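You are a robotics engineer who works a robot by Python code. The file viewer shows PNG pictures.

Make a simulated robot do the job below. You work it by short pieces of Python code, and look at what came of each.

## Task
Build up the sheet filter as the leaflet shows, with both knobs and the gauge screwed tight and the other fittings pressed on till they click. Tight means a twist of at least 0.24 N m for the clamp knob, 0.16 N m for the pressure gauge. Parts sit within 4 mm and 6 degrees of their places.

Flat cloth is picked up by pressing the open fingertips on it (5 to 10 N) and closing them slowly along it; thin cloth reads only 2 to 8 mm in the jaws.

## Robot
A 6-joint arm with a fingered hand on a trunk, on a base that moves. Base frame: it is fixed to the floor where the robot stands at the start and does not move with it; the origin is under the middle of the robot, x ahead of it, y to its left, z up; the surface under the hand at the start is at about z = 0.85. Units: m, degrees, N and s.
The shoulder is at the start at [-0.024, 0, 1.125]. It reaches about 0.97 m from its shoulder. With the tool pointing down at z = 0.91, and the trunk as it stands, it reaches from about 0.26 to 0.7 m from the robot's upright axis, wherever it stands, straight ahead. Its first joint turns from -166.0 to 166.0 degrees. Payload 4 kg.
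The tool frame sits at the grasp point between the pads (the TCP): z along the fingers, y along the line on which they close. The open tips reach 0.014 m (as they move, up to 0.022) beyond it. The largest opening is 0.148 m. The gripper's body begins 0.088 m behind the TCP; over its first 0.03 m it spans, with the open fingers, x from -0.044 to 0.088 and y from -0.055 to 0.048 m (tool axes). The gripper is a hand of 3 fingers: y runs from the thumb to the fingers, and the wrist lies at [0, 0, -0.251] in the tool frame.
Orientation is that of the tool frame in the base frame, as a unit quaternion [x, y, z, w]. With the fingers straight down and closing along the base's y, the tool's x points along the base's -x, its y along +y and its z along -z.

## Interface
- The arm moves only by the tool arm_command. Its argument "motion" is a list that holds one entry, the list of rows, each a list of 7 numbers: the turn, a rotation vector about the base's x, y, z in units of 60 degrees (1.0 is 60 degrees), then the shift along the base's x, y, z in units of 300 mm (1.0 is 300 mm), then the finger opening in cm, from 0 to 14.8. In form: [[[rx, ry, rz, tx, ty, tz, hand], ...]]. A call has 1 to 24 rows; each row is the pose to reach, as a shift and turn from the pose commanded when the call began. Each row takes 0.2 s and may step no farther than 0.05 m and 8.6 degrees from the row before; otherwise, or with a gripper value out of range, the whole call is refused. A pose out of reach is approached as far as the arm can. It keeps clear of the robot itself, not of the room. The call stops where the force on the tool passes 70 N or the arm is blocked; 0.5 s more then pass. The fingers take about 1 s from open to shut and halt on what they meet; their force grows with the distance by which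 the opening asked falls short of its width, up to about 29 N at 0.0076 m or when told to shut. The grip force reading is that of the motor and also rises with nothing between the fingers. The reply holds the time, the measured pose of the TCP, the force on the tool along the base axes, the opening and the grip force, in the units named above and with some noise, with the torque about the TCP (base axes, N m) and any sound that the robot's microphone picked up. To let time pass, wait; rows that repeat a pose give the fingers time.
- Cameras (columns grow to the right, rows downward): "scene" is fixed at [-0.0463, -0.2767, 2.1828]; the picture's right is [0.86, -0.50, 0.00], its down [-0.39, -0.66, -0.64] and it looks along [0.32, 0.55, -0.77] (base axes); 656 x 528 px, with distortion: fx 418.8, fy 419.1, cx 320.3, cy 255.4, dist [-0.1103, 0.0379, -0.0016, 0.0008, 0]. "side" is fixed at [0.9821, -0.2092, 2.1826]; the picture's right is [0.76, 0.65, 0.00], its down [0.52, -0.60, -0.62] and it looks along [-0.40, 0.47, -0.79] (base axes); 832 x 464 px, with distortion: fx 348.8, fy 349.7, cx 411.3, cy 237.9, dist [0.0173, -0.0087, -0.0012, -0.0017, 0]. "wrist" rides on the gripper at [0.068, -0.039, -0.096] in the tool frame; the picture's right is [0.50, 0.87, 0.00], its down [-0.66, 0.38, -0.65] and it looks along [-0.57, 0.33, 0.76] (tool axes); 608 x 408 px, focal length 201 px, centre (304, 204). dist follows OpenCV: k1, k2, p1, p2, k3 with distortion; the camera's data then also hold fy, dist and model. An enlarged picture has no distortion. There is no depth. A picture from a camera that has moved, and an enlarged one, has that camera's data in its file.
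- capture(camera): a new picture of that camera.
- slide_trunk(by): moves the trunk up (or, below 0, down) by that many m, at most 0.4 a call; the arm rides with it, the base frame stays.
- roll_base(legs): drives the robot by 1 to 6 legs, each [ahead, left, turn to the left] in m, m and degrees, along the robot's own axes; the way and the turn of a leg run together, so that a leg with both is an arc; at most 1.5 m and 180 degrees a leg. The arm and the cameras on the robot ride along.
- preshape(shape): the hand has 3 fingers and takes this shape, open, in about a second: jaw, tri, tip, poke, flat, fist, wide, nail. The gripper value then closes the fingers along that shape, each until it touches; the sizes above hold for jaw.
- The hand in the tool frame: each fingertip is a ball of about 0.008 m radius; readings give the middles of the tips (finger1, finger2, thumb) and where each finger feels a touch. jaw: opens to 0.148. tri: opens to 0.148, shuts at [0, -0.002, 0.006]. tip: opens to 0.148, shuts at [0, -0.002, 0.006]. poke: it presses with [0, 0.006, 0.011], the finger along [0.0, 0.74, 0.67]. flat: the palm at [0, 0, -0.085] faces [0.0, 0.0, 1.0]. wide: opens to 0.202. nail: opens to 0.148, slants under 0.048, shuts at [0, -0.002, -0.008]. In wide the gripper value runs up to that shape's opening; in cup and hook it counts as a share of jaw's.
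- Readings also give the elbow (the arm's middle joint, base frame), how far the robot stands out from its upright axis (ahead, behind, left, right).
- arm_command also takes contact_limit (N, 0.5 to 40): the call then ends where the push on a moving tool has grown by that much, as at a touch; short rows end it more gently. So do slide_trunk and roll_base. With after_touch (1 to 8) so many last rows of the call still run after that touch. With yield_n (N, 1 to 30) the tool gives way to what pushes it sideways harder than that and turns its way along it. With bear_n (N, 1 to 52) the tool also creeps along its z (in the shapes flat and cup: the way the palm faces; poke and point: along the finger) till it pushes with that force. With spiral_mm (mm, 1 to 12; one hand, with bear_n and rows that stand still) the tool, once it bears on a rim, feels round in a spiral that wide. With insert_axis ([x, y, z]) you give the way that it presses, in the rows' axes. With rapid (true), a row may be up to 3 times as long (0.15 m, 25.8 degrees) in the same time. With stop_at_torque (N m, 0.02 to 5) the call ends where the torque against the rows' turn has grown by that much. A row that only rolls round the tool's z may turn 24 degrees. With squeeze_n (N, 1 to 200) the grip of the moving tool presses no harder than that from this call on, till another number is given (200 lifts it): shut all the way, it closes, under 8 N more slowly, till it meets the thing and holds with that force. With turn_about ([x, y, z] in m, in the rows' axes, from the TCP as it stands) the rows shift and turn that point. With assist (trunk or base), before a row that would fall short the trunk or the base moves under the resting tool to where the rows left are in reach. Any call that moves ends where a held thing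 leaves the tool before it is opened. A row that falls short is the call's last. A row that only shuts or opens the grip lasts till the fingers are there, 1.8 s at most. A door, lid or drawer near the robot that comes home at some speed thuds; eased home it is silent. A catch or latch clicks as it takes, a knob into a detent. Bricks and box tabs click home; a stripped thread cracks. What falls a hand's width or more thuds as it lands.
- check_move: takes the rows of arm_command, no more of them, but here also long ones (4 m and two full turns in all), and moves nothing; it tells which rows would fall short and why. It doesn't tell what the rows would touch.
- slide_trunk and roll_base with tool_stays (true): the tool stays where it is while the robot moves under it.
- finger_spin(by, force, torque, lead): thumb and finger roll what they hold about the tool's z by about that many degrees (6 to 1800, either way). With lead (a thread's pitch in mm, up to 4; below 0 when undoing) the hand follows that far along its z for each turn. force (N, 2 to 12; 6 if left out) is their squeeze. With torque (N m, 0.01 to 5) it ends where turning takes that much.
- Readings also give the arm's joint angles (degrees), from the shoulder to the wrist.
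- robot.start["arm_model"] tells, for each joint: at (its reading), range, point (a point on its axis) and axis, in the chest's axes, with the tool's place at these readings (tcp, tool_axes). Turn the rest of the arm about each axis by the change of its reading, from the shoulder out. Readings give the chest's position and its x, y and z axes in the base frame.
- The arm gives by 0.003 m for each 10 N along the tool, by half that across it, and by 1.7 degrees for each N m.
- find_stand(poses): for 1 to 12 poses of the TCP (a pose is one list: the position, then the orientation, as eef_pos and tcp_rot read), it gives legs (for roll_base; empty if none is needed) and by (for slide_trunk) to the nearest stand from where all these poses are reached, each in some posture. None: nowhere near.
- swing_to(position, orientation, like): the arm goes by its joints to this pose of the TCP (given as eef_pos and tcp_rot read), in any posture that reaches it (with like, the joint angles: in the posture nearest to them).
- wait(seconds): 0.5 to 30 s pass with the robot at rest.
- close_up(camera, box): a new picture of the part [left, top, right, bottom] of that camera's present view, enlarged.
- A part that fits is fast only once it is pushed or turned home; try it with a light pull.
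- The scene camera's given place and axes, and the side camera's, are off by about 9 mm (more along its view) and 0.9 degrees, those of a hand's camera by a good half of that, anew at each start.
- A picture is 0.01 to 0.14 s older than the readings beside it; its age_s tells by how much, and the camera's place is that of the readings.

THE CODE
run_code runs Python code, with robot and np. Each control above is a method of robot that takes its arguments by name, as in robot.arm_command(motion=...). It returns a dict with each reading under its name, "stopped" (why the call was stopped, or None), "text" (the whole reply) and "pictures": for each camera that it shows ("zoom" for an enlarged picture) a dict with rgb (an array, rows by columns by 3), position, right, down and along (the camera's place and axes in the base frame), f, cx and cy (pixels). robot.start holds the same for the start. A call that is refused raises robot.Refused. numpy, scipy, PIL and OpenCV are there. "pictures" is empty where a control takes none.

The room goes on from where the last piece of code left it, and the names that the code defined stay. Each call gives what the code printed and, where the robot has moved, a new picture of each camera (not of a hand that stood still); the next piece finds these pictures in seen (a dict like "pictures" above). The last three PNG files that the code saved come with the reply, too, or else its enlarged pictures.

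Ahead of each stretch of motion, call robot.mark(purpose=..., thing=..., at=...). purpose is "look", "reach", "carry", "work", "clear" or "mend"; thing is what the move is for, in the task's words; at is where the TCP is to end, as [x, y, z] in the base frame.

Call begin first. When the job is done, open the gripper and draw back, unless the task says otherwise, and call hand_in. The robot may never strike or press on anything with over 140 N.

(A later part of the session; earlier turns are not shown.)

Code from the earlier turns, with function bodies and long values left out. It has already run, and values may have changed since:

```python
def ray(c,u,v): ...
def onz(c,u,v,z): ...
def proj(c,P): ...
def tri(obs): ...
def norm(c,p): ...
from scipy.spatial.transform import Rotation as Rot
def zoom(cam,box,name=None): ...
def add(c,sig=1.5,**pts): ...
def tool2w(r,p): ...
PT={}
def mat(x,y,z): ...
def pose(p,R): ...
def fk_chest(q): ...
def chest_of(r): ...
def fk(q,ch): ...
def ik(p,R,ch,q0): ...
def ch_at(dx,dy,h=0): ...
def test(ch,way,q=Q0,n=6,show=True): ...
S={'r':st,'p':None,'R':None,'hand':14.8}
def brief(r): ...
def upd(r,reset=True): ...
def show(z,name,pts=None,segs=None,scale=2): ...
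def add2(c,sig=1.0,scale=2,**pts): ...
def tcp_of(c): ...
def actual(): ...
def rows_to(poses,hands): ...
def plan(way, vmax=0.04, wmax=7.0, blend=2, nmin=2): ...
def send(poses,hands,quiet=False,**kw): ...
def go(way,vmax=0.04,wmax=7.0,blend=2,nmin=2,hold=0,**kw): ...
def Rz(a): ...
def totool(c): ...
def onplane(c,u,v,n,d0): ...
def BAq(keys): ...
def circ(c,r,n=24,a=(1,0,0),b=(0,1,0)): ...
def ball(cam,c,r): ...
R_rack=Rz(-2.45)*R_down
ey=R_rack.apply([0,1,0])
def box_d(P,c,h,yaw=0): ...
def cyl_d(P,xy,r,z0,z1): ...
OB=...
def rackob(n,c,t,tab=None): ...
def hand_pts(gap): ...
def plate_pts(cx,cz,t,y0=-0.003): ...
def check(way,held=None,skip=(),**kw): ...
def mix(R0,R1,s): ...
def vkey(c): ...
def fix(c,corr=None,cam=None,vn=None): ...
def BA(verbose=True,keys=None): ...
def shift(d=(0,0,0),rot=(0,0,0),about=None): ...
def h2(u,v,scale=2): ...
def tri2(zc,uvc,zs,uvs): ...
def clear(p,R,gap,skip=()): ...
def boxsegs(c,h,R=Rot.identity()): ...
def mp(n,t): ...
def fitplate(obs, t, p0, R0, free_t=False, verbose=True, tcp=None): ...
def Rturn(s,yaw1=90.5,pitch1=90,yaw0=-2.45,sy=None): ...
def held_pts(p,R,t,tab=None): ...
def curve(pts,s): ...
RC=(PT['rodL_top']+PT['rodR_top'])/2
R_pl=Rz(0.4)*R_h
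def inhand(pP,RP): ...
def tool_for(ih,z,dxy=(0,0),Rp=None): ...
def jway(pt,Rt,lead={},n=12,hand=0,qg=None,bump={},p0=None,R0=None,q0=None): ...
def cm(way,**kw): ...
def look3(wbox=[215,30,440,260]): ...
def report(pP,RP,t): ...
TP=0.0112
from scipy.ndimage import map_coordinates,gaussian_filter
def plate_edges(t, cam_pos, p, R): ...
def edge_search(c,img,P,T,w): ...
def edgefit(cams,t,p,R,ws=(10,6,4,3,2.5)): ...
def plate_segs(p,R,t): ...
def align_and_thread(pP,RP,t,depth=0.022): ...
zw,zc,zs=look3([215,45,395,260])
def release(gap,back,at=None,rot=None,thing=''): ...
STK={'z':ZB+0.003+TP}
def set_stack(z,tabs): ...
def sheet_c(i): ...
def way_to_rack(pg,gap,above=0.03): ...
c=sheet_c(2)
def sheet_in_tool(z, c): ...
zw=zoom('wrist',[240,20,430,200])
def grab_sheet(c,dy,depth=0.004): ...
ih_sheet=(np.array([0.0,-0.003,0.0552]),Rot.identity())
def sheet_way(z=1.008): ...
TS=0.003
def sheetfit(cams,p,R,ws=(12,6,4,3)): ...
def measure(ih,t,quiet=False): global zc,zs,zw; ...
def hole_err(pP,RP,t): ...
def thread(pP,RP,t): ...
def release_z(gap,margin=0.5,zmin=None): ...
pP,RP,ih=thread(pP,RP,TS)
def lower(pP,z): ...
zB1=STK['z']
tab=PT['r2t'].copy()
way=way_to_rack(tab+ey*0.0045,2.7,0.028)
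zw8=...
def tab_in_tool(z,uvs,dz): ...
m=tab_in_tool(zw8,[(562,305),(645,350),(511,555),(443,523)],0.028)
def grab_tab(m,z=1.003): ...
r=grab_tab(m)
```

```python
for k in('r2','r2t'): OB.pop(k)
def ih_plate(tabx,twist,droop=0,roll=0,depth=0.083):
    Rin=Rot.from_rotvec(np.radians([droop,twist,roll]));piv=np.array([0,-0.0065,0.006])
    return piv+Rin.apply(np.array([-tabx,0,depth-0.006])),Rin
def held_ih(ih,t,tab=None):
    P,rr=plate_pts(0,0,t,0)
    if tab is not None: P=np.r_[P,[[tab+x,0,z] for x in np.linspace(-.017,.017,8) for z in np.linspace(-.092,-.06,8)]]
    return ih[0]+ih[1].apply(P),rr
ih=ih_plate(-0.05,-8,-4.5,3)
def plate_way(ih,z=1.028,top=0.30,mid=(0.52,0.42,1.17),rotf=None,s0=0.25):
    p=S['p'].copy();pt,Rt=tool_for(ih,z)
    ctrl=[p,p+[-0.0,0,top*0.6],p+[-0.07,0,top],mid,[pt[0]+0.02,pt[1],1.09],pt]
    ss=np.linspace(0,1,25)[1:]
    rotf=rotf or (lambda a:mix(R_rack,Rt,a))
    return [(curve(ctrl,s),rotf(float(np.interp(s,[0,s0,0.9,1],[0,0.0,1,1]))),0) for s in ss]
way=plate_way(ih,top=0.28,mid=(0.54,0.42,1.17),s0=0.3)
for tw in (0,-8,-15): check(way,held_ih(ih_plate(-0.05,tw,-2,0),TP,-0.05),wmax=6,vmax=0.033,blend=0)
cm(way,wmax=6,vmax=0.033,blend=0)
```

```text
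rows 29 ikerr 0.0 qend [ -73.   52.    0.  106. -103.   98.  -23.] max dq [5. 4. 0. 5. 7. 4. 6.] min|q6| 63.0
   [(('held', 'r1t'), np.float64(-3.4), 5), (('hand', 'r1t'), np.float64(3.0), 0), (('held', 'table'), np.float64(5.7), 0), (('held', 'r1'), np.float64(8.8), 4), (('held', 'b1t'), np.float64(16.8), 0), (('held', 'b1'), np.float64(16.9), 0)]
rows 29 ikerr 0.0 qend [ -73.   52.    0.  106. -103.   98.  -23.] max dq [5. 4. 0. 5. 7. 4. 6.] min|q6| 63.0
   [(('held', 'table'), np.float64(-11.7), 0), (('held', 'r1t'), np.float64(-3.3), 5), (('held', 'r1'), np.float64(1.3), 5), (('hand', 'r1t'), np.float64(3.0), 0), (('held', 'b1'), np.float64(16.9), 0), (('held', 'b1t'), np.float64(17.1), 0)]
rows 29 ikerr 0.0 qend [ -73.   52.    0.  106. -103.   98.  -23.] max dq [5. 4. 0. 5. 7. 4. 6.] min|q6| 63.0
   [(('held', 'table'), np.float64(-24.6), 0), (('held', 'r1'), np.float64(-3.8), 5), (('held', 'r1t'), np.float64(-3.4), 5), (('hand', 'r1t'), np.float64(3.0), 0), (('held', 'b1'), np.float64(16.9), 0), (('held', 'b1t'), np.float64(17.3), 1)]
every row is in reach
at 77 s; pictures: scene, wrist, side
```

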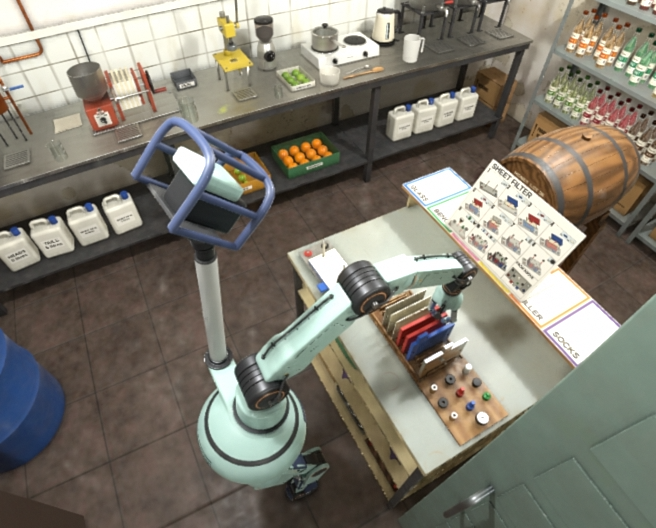

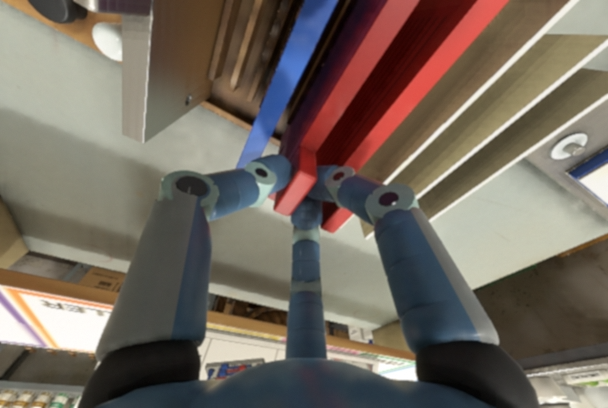

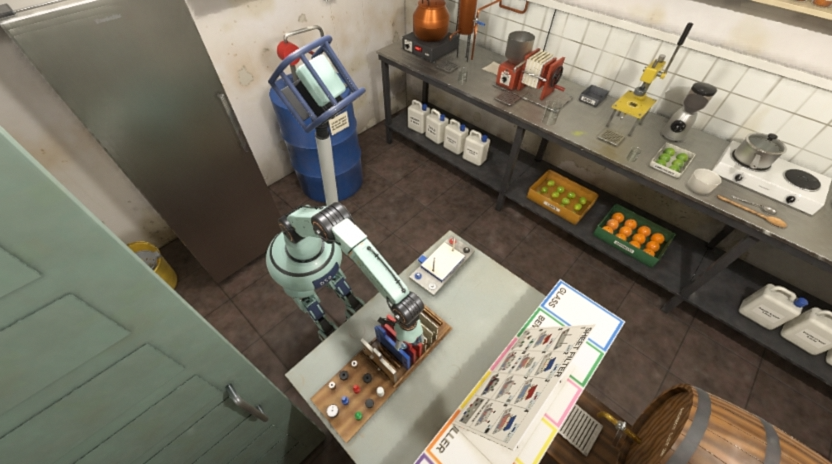

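```python
robot.mark(purpose='carry',thing='first red plate',at=[0.422,0.607,0.905])
p=S['p'].copy();exr=Rz(-2.45).apply([1,0,0])
way=[(p+[0,0,0.04],R_rack,0),(p-exr*0.035+[0,0,0.185],R_rack,0)]
if cm(way,vmax=0.027):
    r=go(way,vmax=0.027)
def coarse(cams,t,tabx,tw=np.arange(-16,16.1,2),dr=(-6,-3,0),ro=(-4,0,4)):
    G=[]
    for c in cams:
        im=gaussian_filter(c['rgb'].astype(float),(1.5,1.5,0));g=np.sqrt((np.gradient(im,axis=0)**2+np.gradient(im,axis=1)**2).sum(2));G.append(gaussian_filter(np.minimum(g,12),2))
    best=(-1,);cfs=[fix(c) for c in cams]
    for a in tw:
        for b in dr:
            for d in ro:
              for dp in (0.082,0.085):
                ih=ih_plate(tabx,a,b,d,dp);p=S['p']+S['R'].apply(ih[0]);R=S['R']*ih[1];sc=0
                for cf,g in zip(cfs,G):
                    M,_=plate_edges(t,cf['position'],p,R);uv=proj(cf,p+R.apply(M[::3]));sc+=map_coordinates(g,uv[:,::-1].T,order=1).mean()
                if sc>best[0]: best=(sc,ih,(a,b,d,dp))
    print('coarse',best[0],best[2]);return best[1]
zw9=zoom('wrist',[200,0,480,260]);show(zw9,'a.png')
```

```text
every row is in reach
t: 79.6 | eef_pos: [0.6314, 0.1445, 1.1893] | tcp_rot: [0.018, 1.0, 0.0, -0.001] | wrist_force: [-0.7, 0.3, -2.1] | torque: [0.0, -0.07, 0.0] | finger_gap: 0.0148 | gripper_force: 29.3 | fingertips: [[0.0024, 0.0049, 0.0041], [-0.0076, 0.0045, 0.0021], [-0.0004, -0.0171, 0.0045]] | touch: [-, -, [-0.0004, -0.0121, 0.0049]] | joint angles: [3.8, 25.4, 0.0, 59.8, 0.6, 87.2, -91.6] | joints allow a turn about the tool's z of: [260.0, -80.0] | robot x, y, heading: [0.071, 0.1769, 0.1]
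  actual [0.6306 0.1451 1.1896] err mm [0.3 1.9 1.6] deg [0.09 0.13 0.37] stopped: None
at 80 s; pictures: scene, wrist, side, a.png
```

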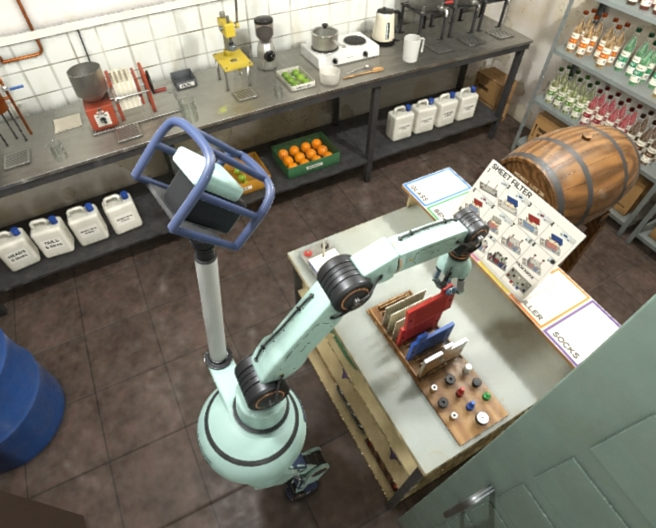

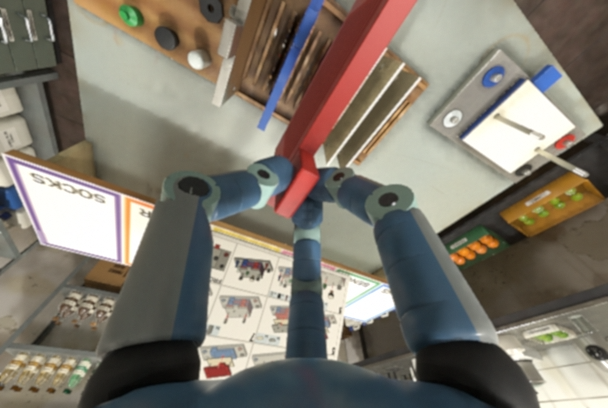

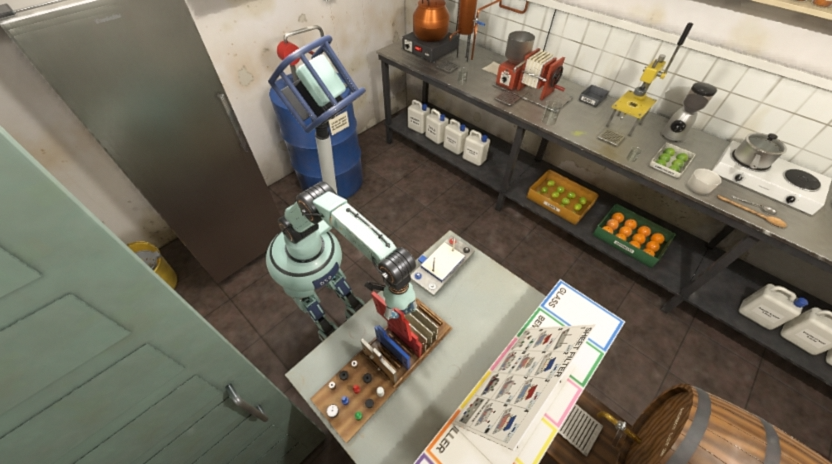

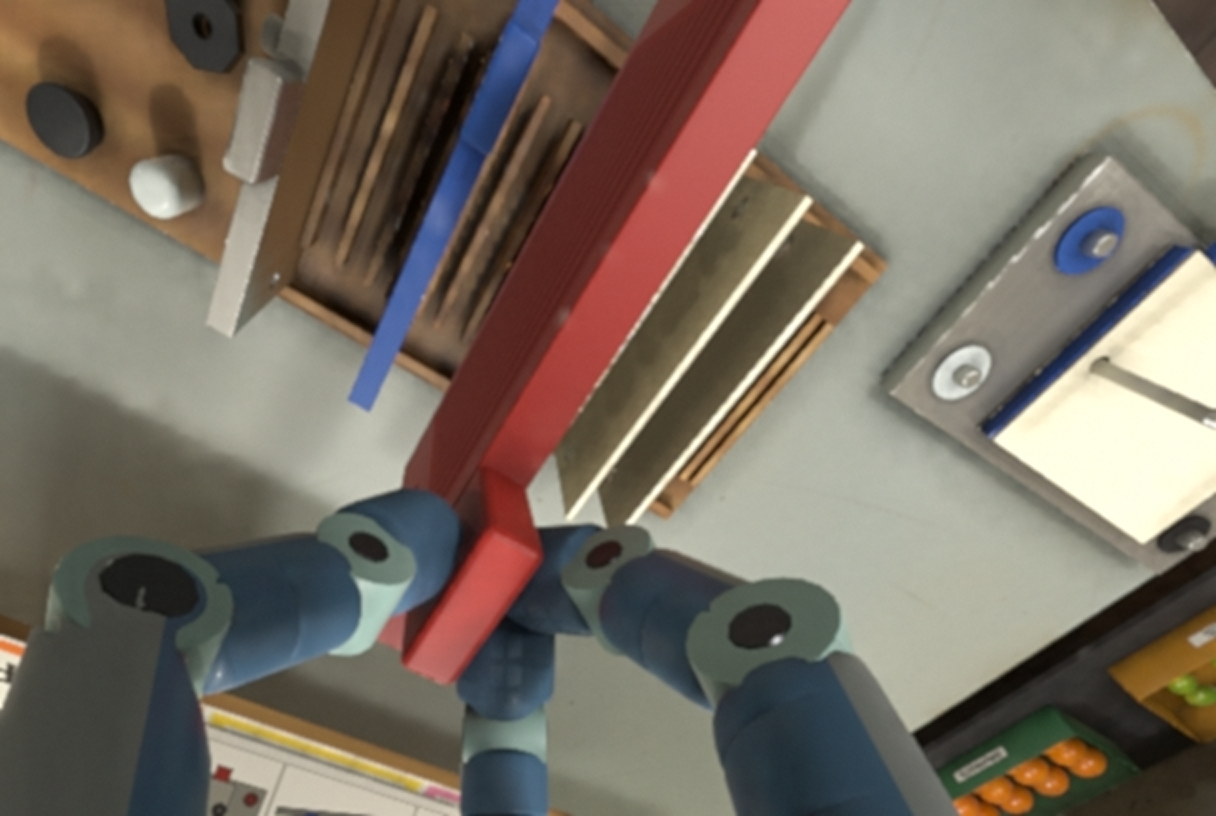

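```python
def box_around(cam,P,m=8):
    c=dict(seen[cam]);c['cam']=cam;uv=proj(fix(c),P);return [uv[:,0].min()-m,uv[:,1].min()-m,uv[:,0].max()+m,uv[:,1].max()+m]
def measure_any(t,tabx,**kw):
    global zc,zs
    P=S['p']+S['R'].apply(held_ih(ih_plate(tabx,0),t,tabx)[0])
    zc=zoom('scene',box_around('scene',P,10));zs=zoom('side',box_around('side',P,10))
    ih=coarse([zc,zs],t,tabx,**kw)
    pP,RP=edgefit([zc,zs],t,S['p']+S['R'].apply(ih[0]),S['R']*ih[1],(8,5,3,2.5))
    ih=inhand(pP,RP);print('in hand',(ih[0]*1e3).round(1),ih[1].as_rotvec(degrees=True).round(1))
    sg=plate_segs(pP,RP,t);show(zc,'b.png',None,sg,1);show(zs,'c.png',None,sg,1)
    return pP,RP,ih
pP,RP,ih=measure_any(TP,-0.05)
```

```text
coarse 11.202878822705417 (np.float64(-10.0), 0, 4, 0.085)
edgefit n 403 inl 0.8 centre [0.5904 0.1402 1.1013]
in hand [39.7 -4.7 86.7] [-0.5 -6.5  1.2]
at 80 s; pictures: b.png, c.png
```

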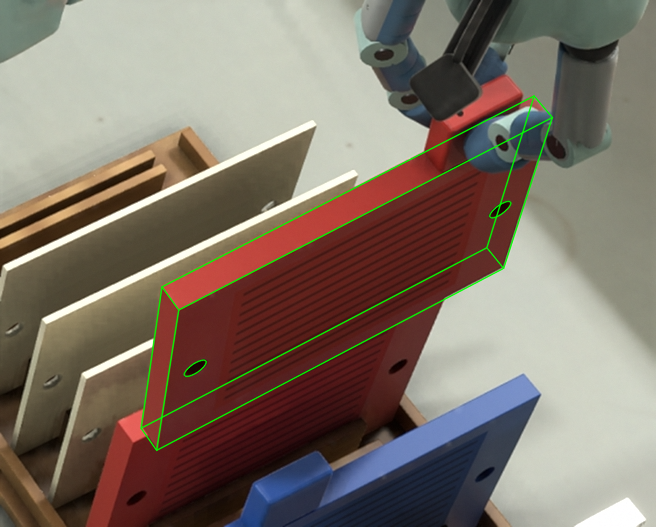

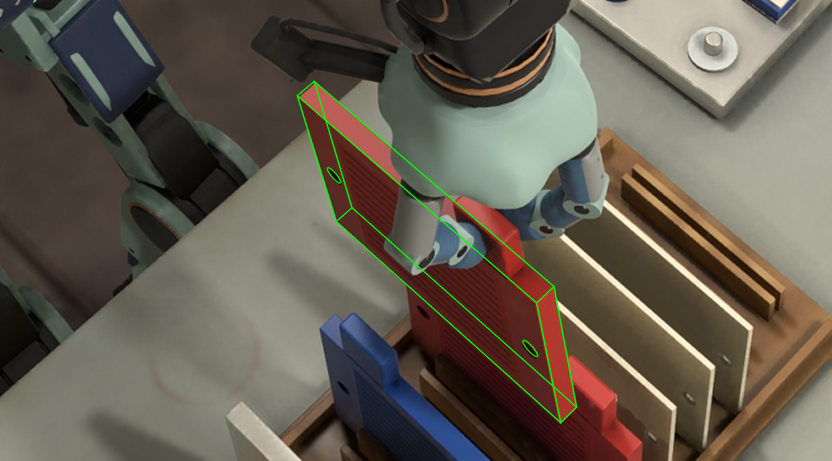

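```python
def drooped(ih,rot):
    Rr=Rot.from_rotvec(np.radians(rot));piv=np.array([0,-0.0065,0.006]);return piv+Rr.apply(ih[0]-piv),Rr*ih[1]
ih2=drooped(ih,[-4.3,0,4.5])
def carry_way(ih2,c1,rotf=None,z=1.022,s1=0.88):
    p=S['p'].copy();pt,Rt=tool_for(ih2,z)
    ctrl=[p,c1,[pt[0]+0.04,pt[1]-0.03,1.11],pt]
    rotf=rotf or (lambda a:mix(R_rack,Rt,a))
    return [(curve(ctrl,s),rotf(min(1,s/s1)),0) for s in np.linspace(0,1,21)[1:]]
way=carry_way(ih2,[0.58,0.32,1.20])
check(way,held_ih(ih,TP,-0.05),wmax=6.5,vmax=0.035,blend=0);check(way,held_ih(ih2,TP,-0.05),wmax=6.5,vmax=0.035,blend=0)
ok=cm(way,wmax=6.5,vmax=0.035,blend=0)
```

```text
rows 22 ikerr 0.0 qend [ -72.   52.    0.  108. -105.   98.  -24.] max dq [6. 5. 0. 7. 8. 6. 7.] min|q6| 62.0
   [(('held', 'rodL'), np.float64(26.8), 21), (('held', 's5'), np.float64(29.5), 7), (('held', 'b1t'), np.float64(29.7), 0), (('held', 'r1'), np.float64(30.2), 5), (('held', 's4'), np.float64(32.4), 8), (('held', 'r1t'), np.float64(33.4), 2)]
rows 22 ikerr 0.0 qend [ -72.   52.    0.  108. -105.   98.  -24.] max dq [6. 5. 0. 7. 8. 6. 7.] min|q6| 62.0
   [(('held', 's4'), np.float64(20.0), 8), (('held', 's5'), np.float64(22.2), 6), (('held', 's3'), np.float64(22.4), 9), (('held', 'rodR'), np.float64(24.4), 21), (('held', 'rodL'), np.float64(24.4), 21), (('held', 'r1'), np.float64(30.5), 4)]
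every row is in reach
at 80 s; pictures: scene, wrist, side
```

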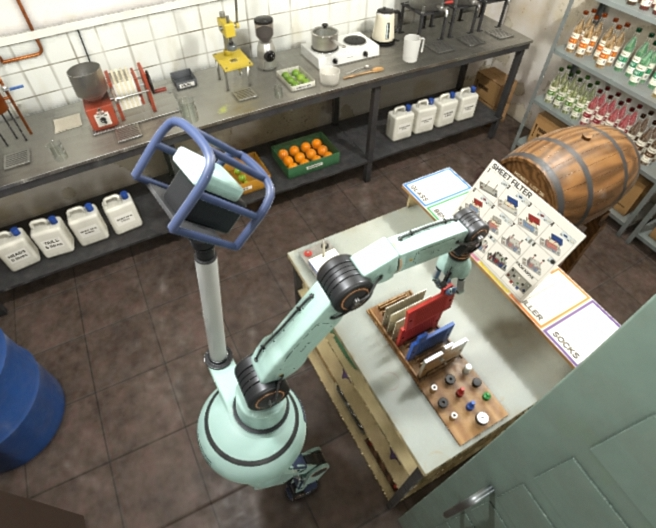

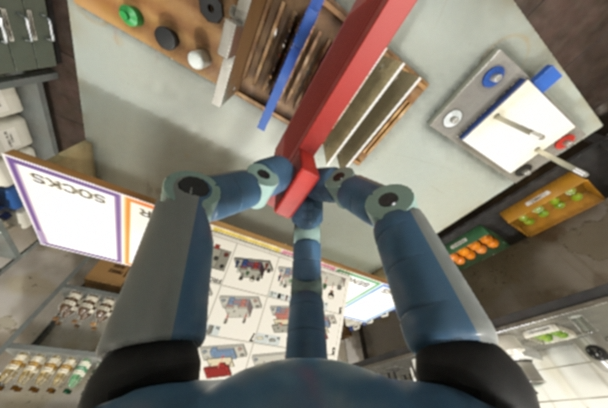

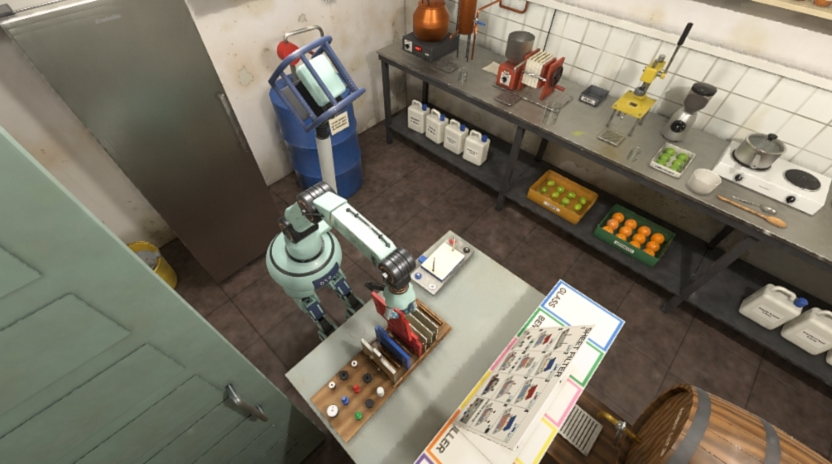

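```python
r=go(way,wmax=6.5,vmax=0.035,blend=0,hold=1)
pP,RP,ih=measure_any(TP,-0.05,tw=np.arange(-14,0,1.5),dr=(-7,-5,-3),ro=(0,2,4,6,8));report(pP,RP,TP)
```

```text
t: 84.6 | eef_pos: [0.4231, 0.6055, 1.0133] | tcp_rot: [0.477, -0.48, 0.571, -0.465] | wrist_force: [-0.6, -0.1, -2.6] | torque: [0.12, 0.15, 0.01] | finger_gap: 0.0148 | gripper_force: 29.3 | fingertips: [[0.0017, 0.0054, 0.0038], [-0.0072, 0.004, 0.004], [-0.0004, -0.0171, 0.0045]] | touch: [-, -, [-0.0003, -0.0119, 0.0044]] | joint angles: [-72.7, 52.7, 0.0, 107.4, -104.6, 97.8, -24.5] | joints allow a turn about the tool's z of: [190.0, -140.0] | robot x, y, heading: [0.071, 0.1769, 0.1]
  actual [0.4219 0.6045 1.0133] err mm [-1.4 -0.7 -1.9] deg [ 0.08  0.12 -0.15] stopped: None
coarse 13.682483862713113 (np.float64(-3.5), -5, 8, 0.085)
edgefit n 288 inl 0.79 centre [0.5044 0.5528 1.0198]
in hand [43.4  7.1 86.1] [-5.9 -4.   8.4]
   hRb minus rod mm [-3.6 -4.  19.3]
   hLb minus rod mm [ 2.6 -4.2 26. ]
   tilt deg [ 2.65  1.03 -2.43]
at 85 s; pictures: scene, wrist, side, b.png, c.png
```

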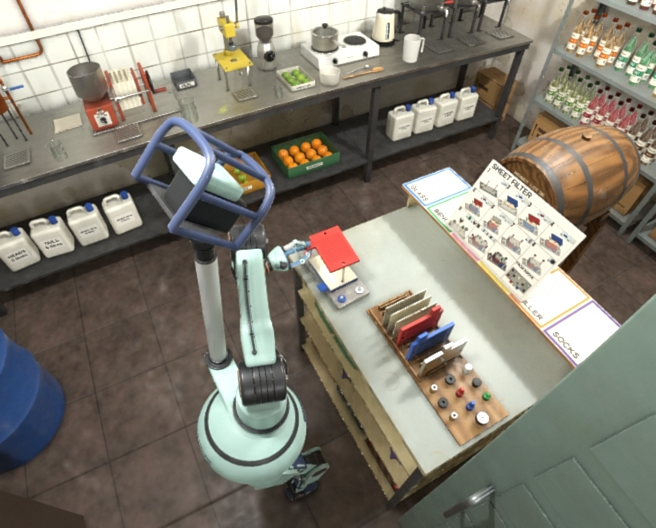

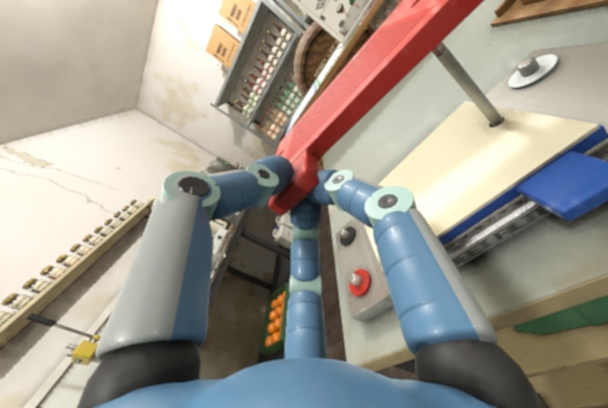

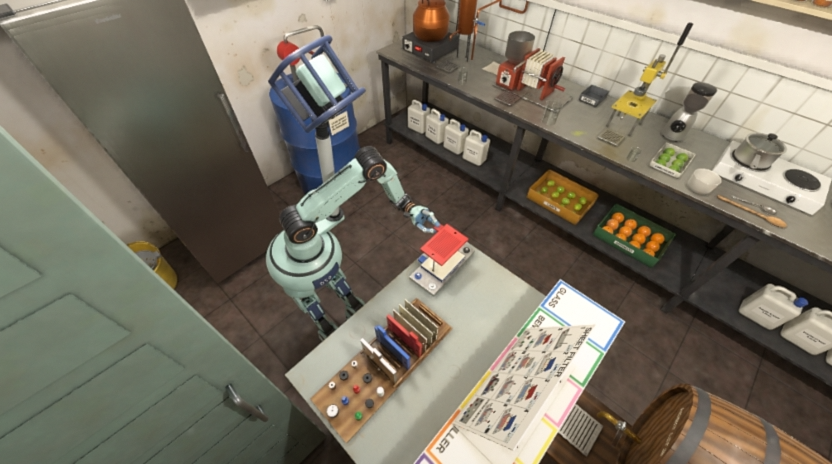

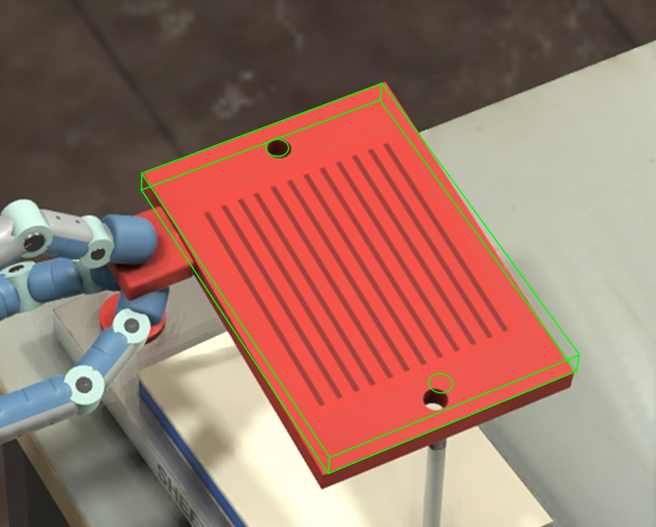

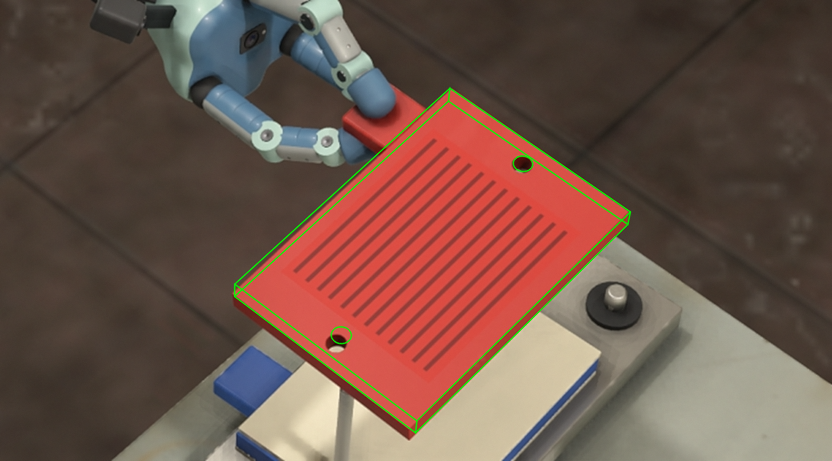

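```python
pP,RP,ih=measure_any(TP,-0.05,tw=np.arange(-10,0,1.5),dr=(-7,-5,-3),ro=(9,11,13,15));report(pP,RP,TP)
```

```text
coarse 17.82597700613632 (np.float64(-4.0), -5, 13, 0.082)
edgefit n 433 inl 0.98 centre [0.5035 0.5523 1.0158]
in hand [43.5 11.  85. ] [-4.6 -2.7 12.3]
   hRb minus rod mm [-5.6 -3.7 10.5]
   hLb minus rod mm [ 3.2 -4.7 26.9]
   tilt deg [ 6.5  -0.5  -3.52]
at 85 s; pictures: b.png, c.png
```

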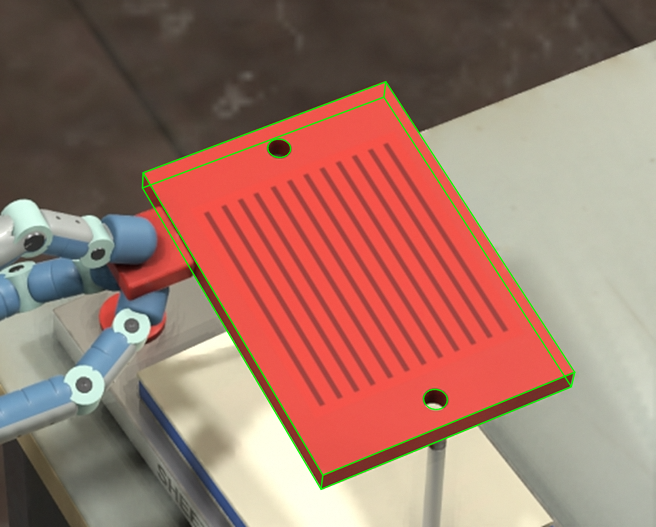

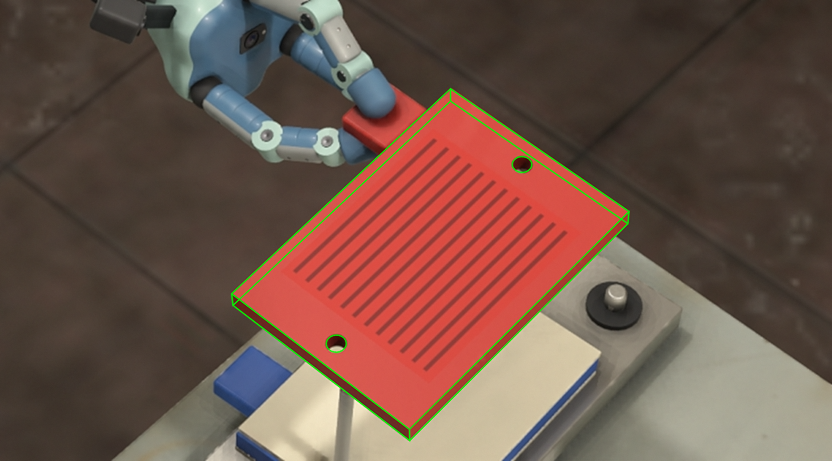

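```python
pt,Rt=tool_for(ih,1.002)
if cm([(pt,Rt,0),(pt-[0,0,0.1],Rt,0)]):
    pP,RP,ih=thread(pP,RP,TP)
    print(S['p'],release_z(2.6),release_z(1.6),'seat tcp z',tool_for(ih,STK['z']+TP/2)[0][2])
```

```text
every row is in reach
edgefit n 434 inl 0.96 centre [0.5052 0.56   1.003 ]
   hRb minus rod mm [1.1 2.8 5.9]
   hLb minus rod mm [-0.2  2.8  5.7]
   tilt deg [-0.11  0.35  0.58]
t: 88.4 | eef_pos: [0.4219, 0.6054, 0.9736] | tcp_rot: [0.515, -0.435, 0.584, -0.452] | wrist_force: [0.1, 0.3, -2.3] | torque: [0.09, 0.14, -0.02] | finger_gap: 0.0148 | gripper_force: 28.6 | fingertips: [[0.0017, 0.0054, 0.0038], [-0.0083, 0.0044, 0.0026], [-0.0004, -0.0171, 0.0045]] | touch: [-, -, [-0.0011, -0.012, 0.0056]] | joint angles: [-71.7, 57.7, 0.0, 107.9, -108.5, 98.5, -25.8] | joints allow a turn about the tool's z of: [190.0, -140.0] | robot x, y, heading: [0.071, 0.1769, 0.1]
  actual [0.4209 0.605  0.9724] err mm [-0.6  2.2 -0.1] deg [-0.    0.04  0.03] stopped: None
edgefit n 431 inl 0.93 centre [0.5048 0.5572 0.9812]
   hRb minus rod mm [  0.   -0.  -16.4]
   hLb minus rod mm [  0.2   0.1 -15.6]
   tilt deg [ 0.28 -0.12 -0.05]
[0.4215 0.6029 0.9725] 0.8960000000000103 0.8945000000000105 seat tcp z 0.8901748928632638
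at 88 s; pictures: scene, wrist, side, b.png, c.png
```

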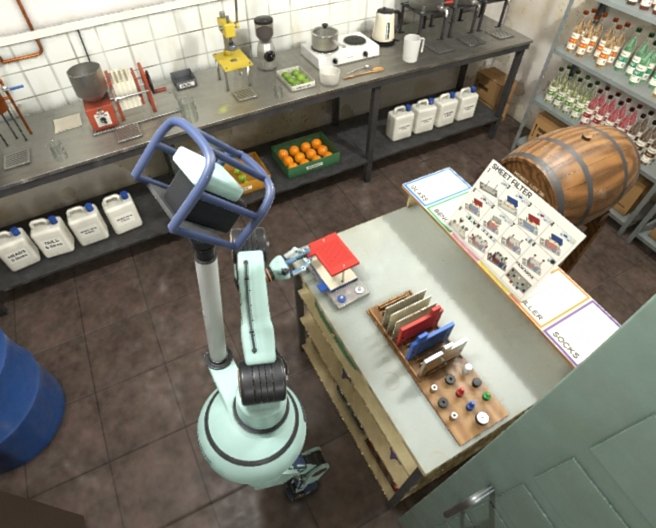

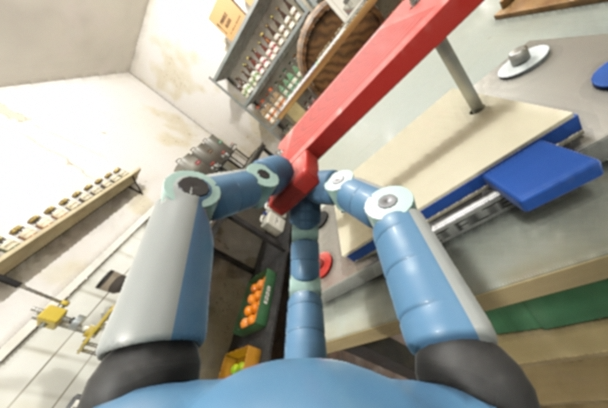

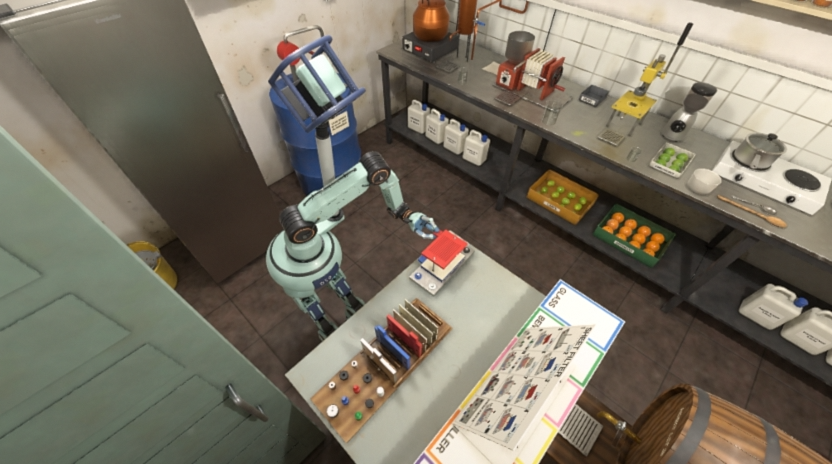

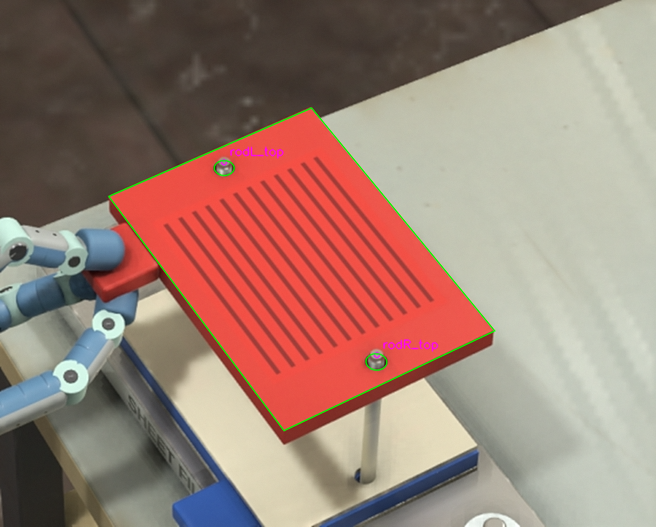

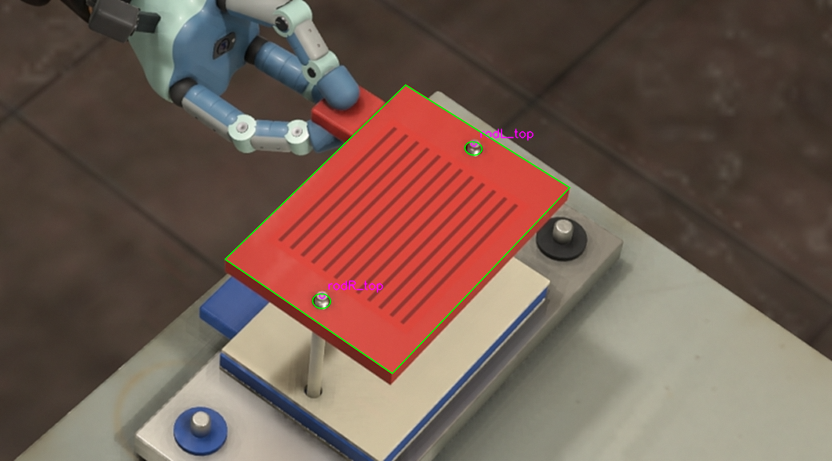

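```python
r=lower(pP,0.897)
if not r['stopped']:
    r=release(2.7,0.04,thing='first red plate')
zc7=zoom('scene',[295,235,375,305],'a.png')
```

```text
t: 91.9 | eef_pos: [0.4213, 0.6037, 0.8959] | tcp_rot: [0.515, -0.435, 0.584, -0.452] | wrist_force: [0.4, -0.1, -2.4] | torque: [0.07, 0.15, 0.0] | finger_gap: 0.0148 | gripper_force: 29.3 | fingertips: [[0.0017, 0.0054, 0.0038], [-0.0083, 0.0044, 0.0026], [-0.0004, -0.0171, 0.0045]] | touch: [-, -, [-0.0007, -0.0114, 0.0048]] | joint angles: [-70.4, 68.8, 0.0, 100.9, -109.1, 99.6, -21.7] | joints allow a turn about the tool's z of: [190.0, -150.0] | robot x, y, heading: [0.071, 0.1769, 0.1]
  actual [0.4213 0.6033 0.8961] err mm [-0.1  0.4 -0.9] deg [ 0.11 -0.06  0.01] stopped: None
every row is in reach
t: 94.5 | eef_pos: [0.3809, 0.6038, 0.9008] | tcp_rot: [0.516, -0.435, 0.583, -0.453] | wrist_force: [-0.4, -1.0, -0.5] | torque: [-0.02, 0.03, 0.03] | finger_gap: 0.0275 | gripper_force: 0.2 | fingertips: [[0.019, 0.0107, 0.0059], [-0.0188, 0.0111, 0.0061], [-0.0004, -0.0215, 0.0061]] | joint angles: [-75.3, 68.4, 0.0, 103.2, -104.0, 100.9, -20.1] | joints allow a turn about the tool's z of: [190.0, -150.0] | robot x, y, heading: [0.071, 0.1769, 0.1]
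  actual [0.3799 0.6031 0.9012] err mm [-1.6  0.2  0.2] deg [0.03 0.01 0.08] stopped: None
at 94 s; pictures: scene, wrist, side, a.png
```

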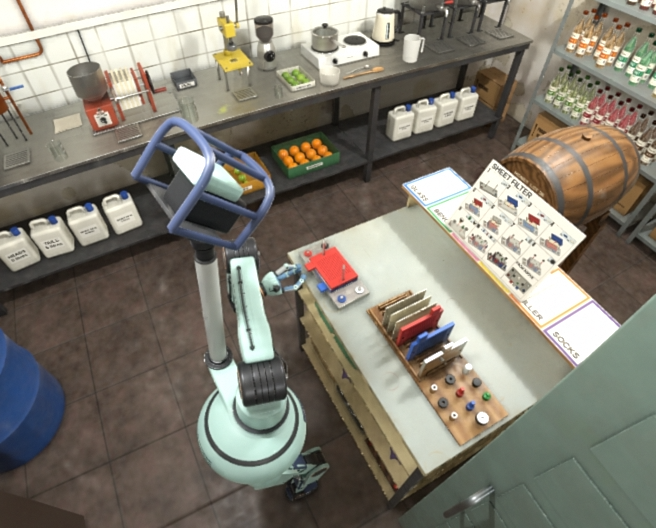

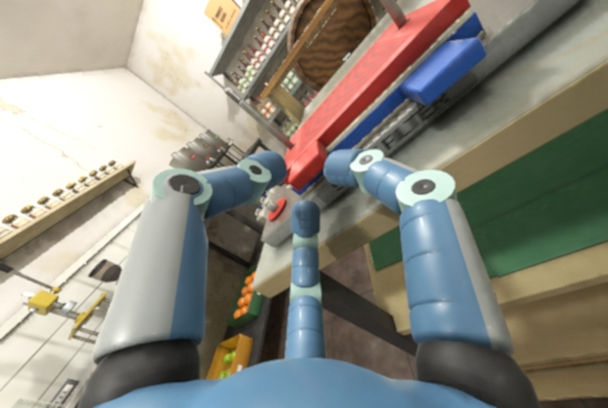

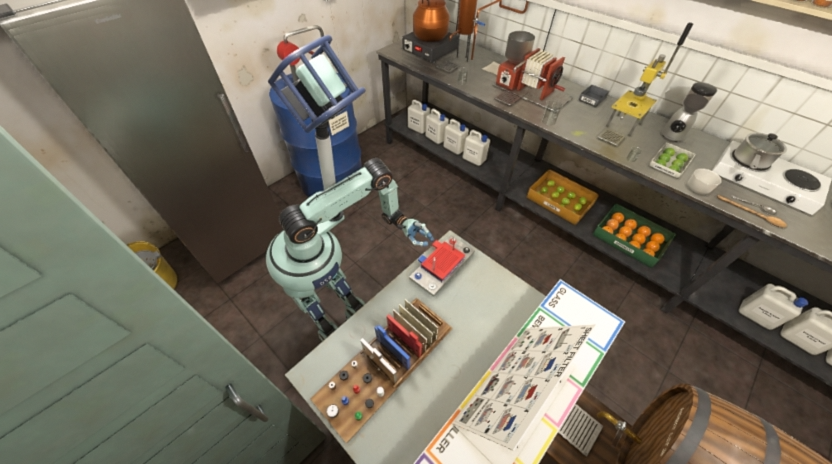

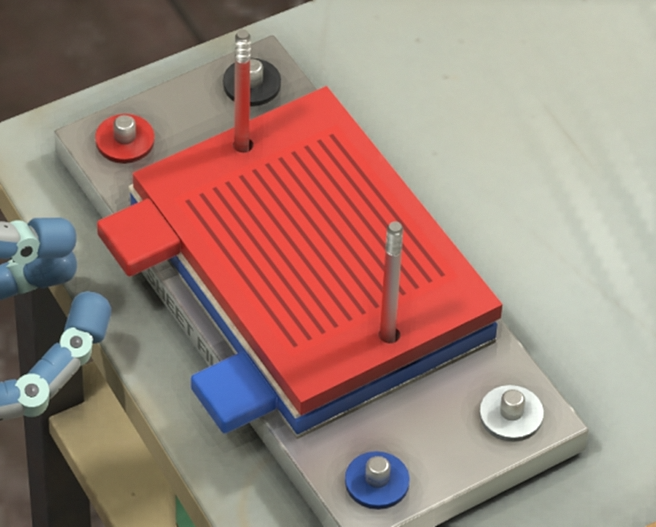

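```python
def check_top(t):
    zc=zoom('scene',[300,235,375,305]);zs=zoom('side',[412,228,482,290]);p0=np.array([RC[0],RC[1],STK['z']+t/2])
    pP,RP=sheetfit([zc,zs],p0,R_pl) if t<0.005 else edgefit([zc,zs],t,p0,R_pl,(6,4,3,2.5))
    print('off mm',((pP-p0)*1e3).round(1),'tilt',(RP*R_pl.inv()).as_rotvec(degrees=True).round(2))
check_top(TP)
zR1=STK['z']+TP;set_stack(zR1,{'R':(0.05,zR1)})
def goto_sheet(i,name):
    global c,zw
    c=sheet_c(i)
    way=way_to_rack(c+ey*0.004,1.7,0.018)
    check(way,wmax=7.5,vmax=0.04,blend=0)
    if not cm(way,wmax=7.5,vmax=0.04,blend=0): return None
    robot.mark(purpose='reach',thing=name,at=[float(c[0]),float(c[1]+0.004),0.976])
    r=go(way,wmax=7.5,vmax=0.04,blend=0,quiet=True)
    zw=zoom('wrist',[240,20,430,200]);d=sheet_in_tool(zw,c);m=tcp_of(zw)[1].inv().apply(c+ey*d-tcp_of(zw)[0]);print('offset',d,'in tool',m,r['stopped'])
    show(zw,'a.png',segs=boxsegs(c+ey*d-[0,0,0.06],[0.085,0.0015,0.06],Rz(-2.45)),scale=1)
    return m
m=goto_sheet(3,'third filter sheet')
```

```text
edgefit n 420 inl 0.96 centre [0.5056 0.5565 0.8989]
off mm [ 0.9 -0.6  1.3] tilt [-0.03  0.3  -0.02]
rows 20 ikerr 0.0 qend [ -9.  31.   0.  83.  -1.  59. -78.] max dq [6. 6. 0. 5. 9. 4. 7.] min|q6| 54.0
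   [(('hand', 's3'), np.float64(6.7), 19), (('hand', 's4'), np.float64(10.9), 19), (('hand', 'tabR'), np.float64(14.4), 0), (('hand', 'table'), np.float64(30.8), 0), (('hand', 's5'), np.float64(31.5), 19), (('hand', 'base'), np.float64(41.6), 0)]
every row is in reach
offset -0.0002999999999999878 in tool [ 0.0011 -0.004   0.0175] None
at 99 s; pictures: scene, wrist, side, a.png
```

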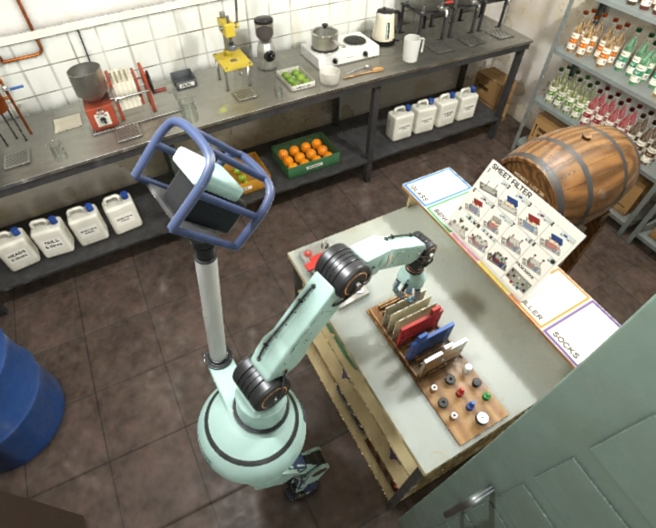

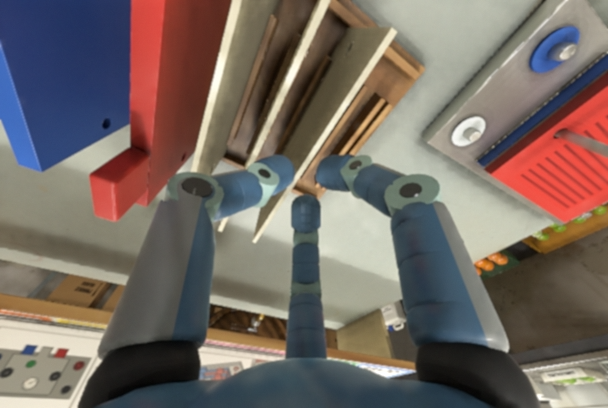

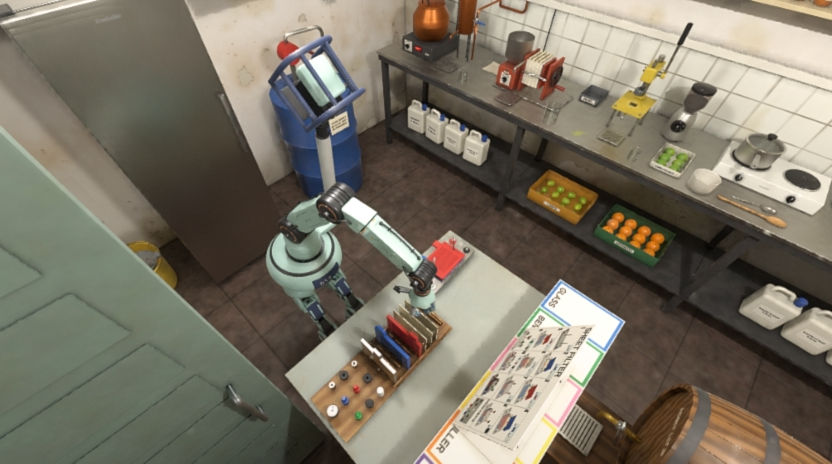

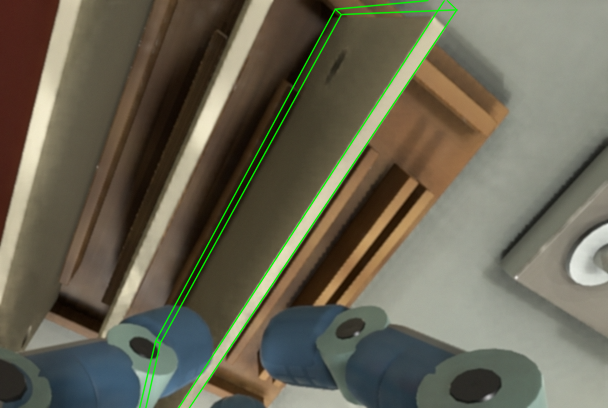

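```python
zR1+=0.0013;set_stack(zR1,{'R':(0.05,zR1)})
def take_sheet(i,m,name):
    r=grab_sheet(c,m[1]+0.0043)
    if r['stopped'] or r['finger_gap']>0.006: return None
    OB.pop(f's{i}')
    way=sheet_way(1.008)
    check(way,plate_pts(0,0.055,0.003),wmax=7.5,vmax=0.04,blend=0)
    if not cm(way,wmax=7.5,vmax=0.04,blend=0): return None
    robot.mark(purpose='carry',thing=name,at=[0.4495,0.557,float(STK['z']+0.038)])
    r=go(way,wmax=7.5,vmax=0.04,blend=0,hold=1)
    return measure(ih_sheet,TS)
pP,RP=take_sheet(3,m,'third filter sheet')
```

```text
t: 101.7 | eef_pos: [0.6199, 0.2664, 0.9769] | tcp_rot: [0.021, 1.0, 0.001, 0.0] | wrist_force: [0.3, -0.2, -0.1] | torque: [-0.05, 0.0, 0.03] | finger_gap: 0.0021 | gripper_force: 29.1 | fingertips: [[0.0043, 0.0046, 0.0053], [-0.0048, 0.0047, 0.0054], [0.0007, -0.0087, 0.0063]] | touch: [-, -, [-0.0002, -0.0044, 0.0063]] | joint angles: [-9.0, 32.3, 0.0, 84.2, -1.3, 55.9, -78.0] | joints allow a turn about the tool's z of: [250.0, -90.0] | robot x, y, heading: [0.071, 0.1769, 0.1]
  actual [0.618  0.2674 0.9763] err mm [-2.   1.3  0.7] deg [ 0.13 -0.04  0.12] stopped: None
rows 22 ikerr 0.0 qend [ -66.   47.    0.  121. -115.   92.  -11.] max dq [4. 6. 0. 4. 9. 6. 6.] min|q6| 57.0
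   [(('hand', 's4'), np.float64(3.4), 0), (('held', 'table'), np.float64(11.4), 0), (('held', 'rodR'), np.float64(14.5), 21), (('held', 'rodL'), np.float64(14.5), 21), (('hand', 's5'), np.float64(25.8), 0), (('held', 's4'), np.float64(27.3), 0)]
every row is in reach
t: 106.6 | eef_pos: [0.4505, 0.5568, 1.0039] | tcp_rot: [0.502, -0.498, 0.5, -0.5] | wrist_force: [0.1, 0.0, -0.7] | torque: [0.01, -0.02, 0.0] | finger_gap: 0.0031 | gripper_force: 28.9 | fingertips: [[0.0038, 0.0043, 0.0055], [-0.0051, 0.0043, 0.0044], [-0.0002, -0.0091, 0.0055]] | touch: [-, -, [-0.0009, -0.0041, 0.0047]] | joint angles: [-66.5, 46.7, 0.0, 120.7, -114.7, 92.3, -11.7] | joints allow a turn about the tool's z of: [180.0, -160.0] | robot x, y, heading: [0.071, 0.1769, 0.1]
  actual [0.4492 0.5567 1.0042] err mm [-0.4 -0.  -0.8] deg [-0.08  0.13 -0.23] stopped: None
sheetfit n 324 inl 0.91 bias [0.06 0.29] centre [0.505  0.5573 1.0067]
   hRb minus rod mm [-1.4  0.1 13.4]
   hLb minus rod mm [ 1.9  0.2 13.8]
   tilt deg [ 0.15  0.97 -1.26]
at 107 s; pictures: scene, wrist, side, b.png, c.png
```

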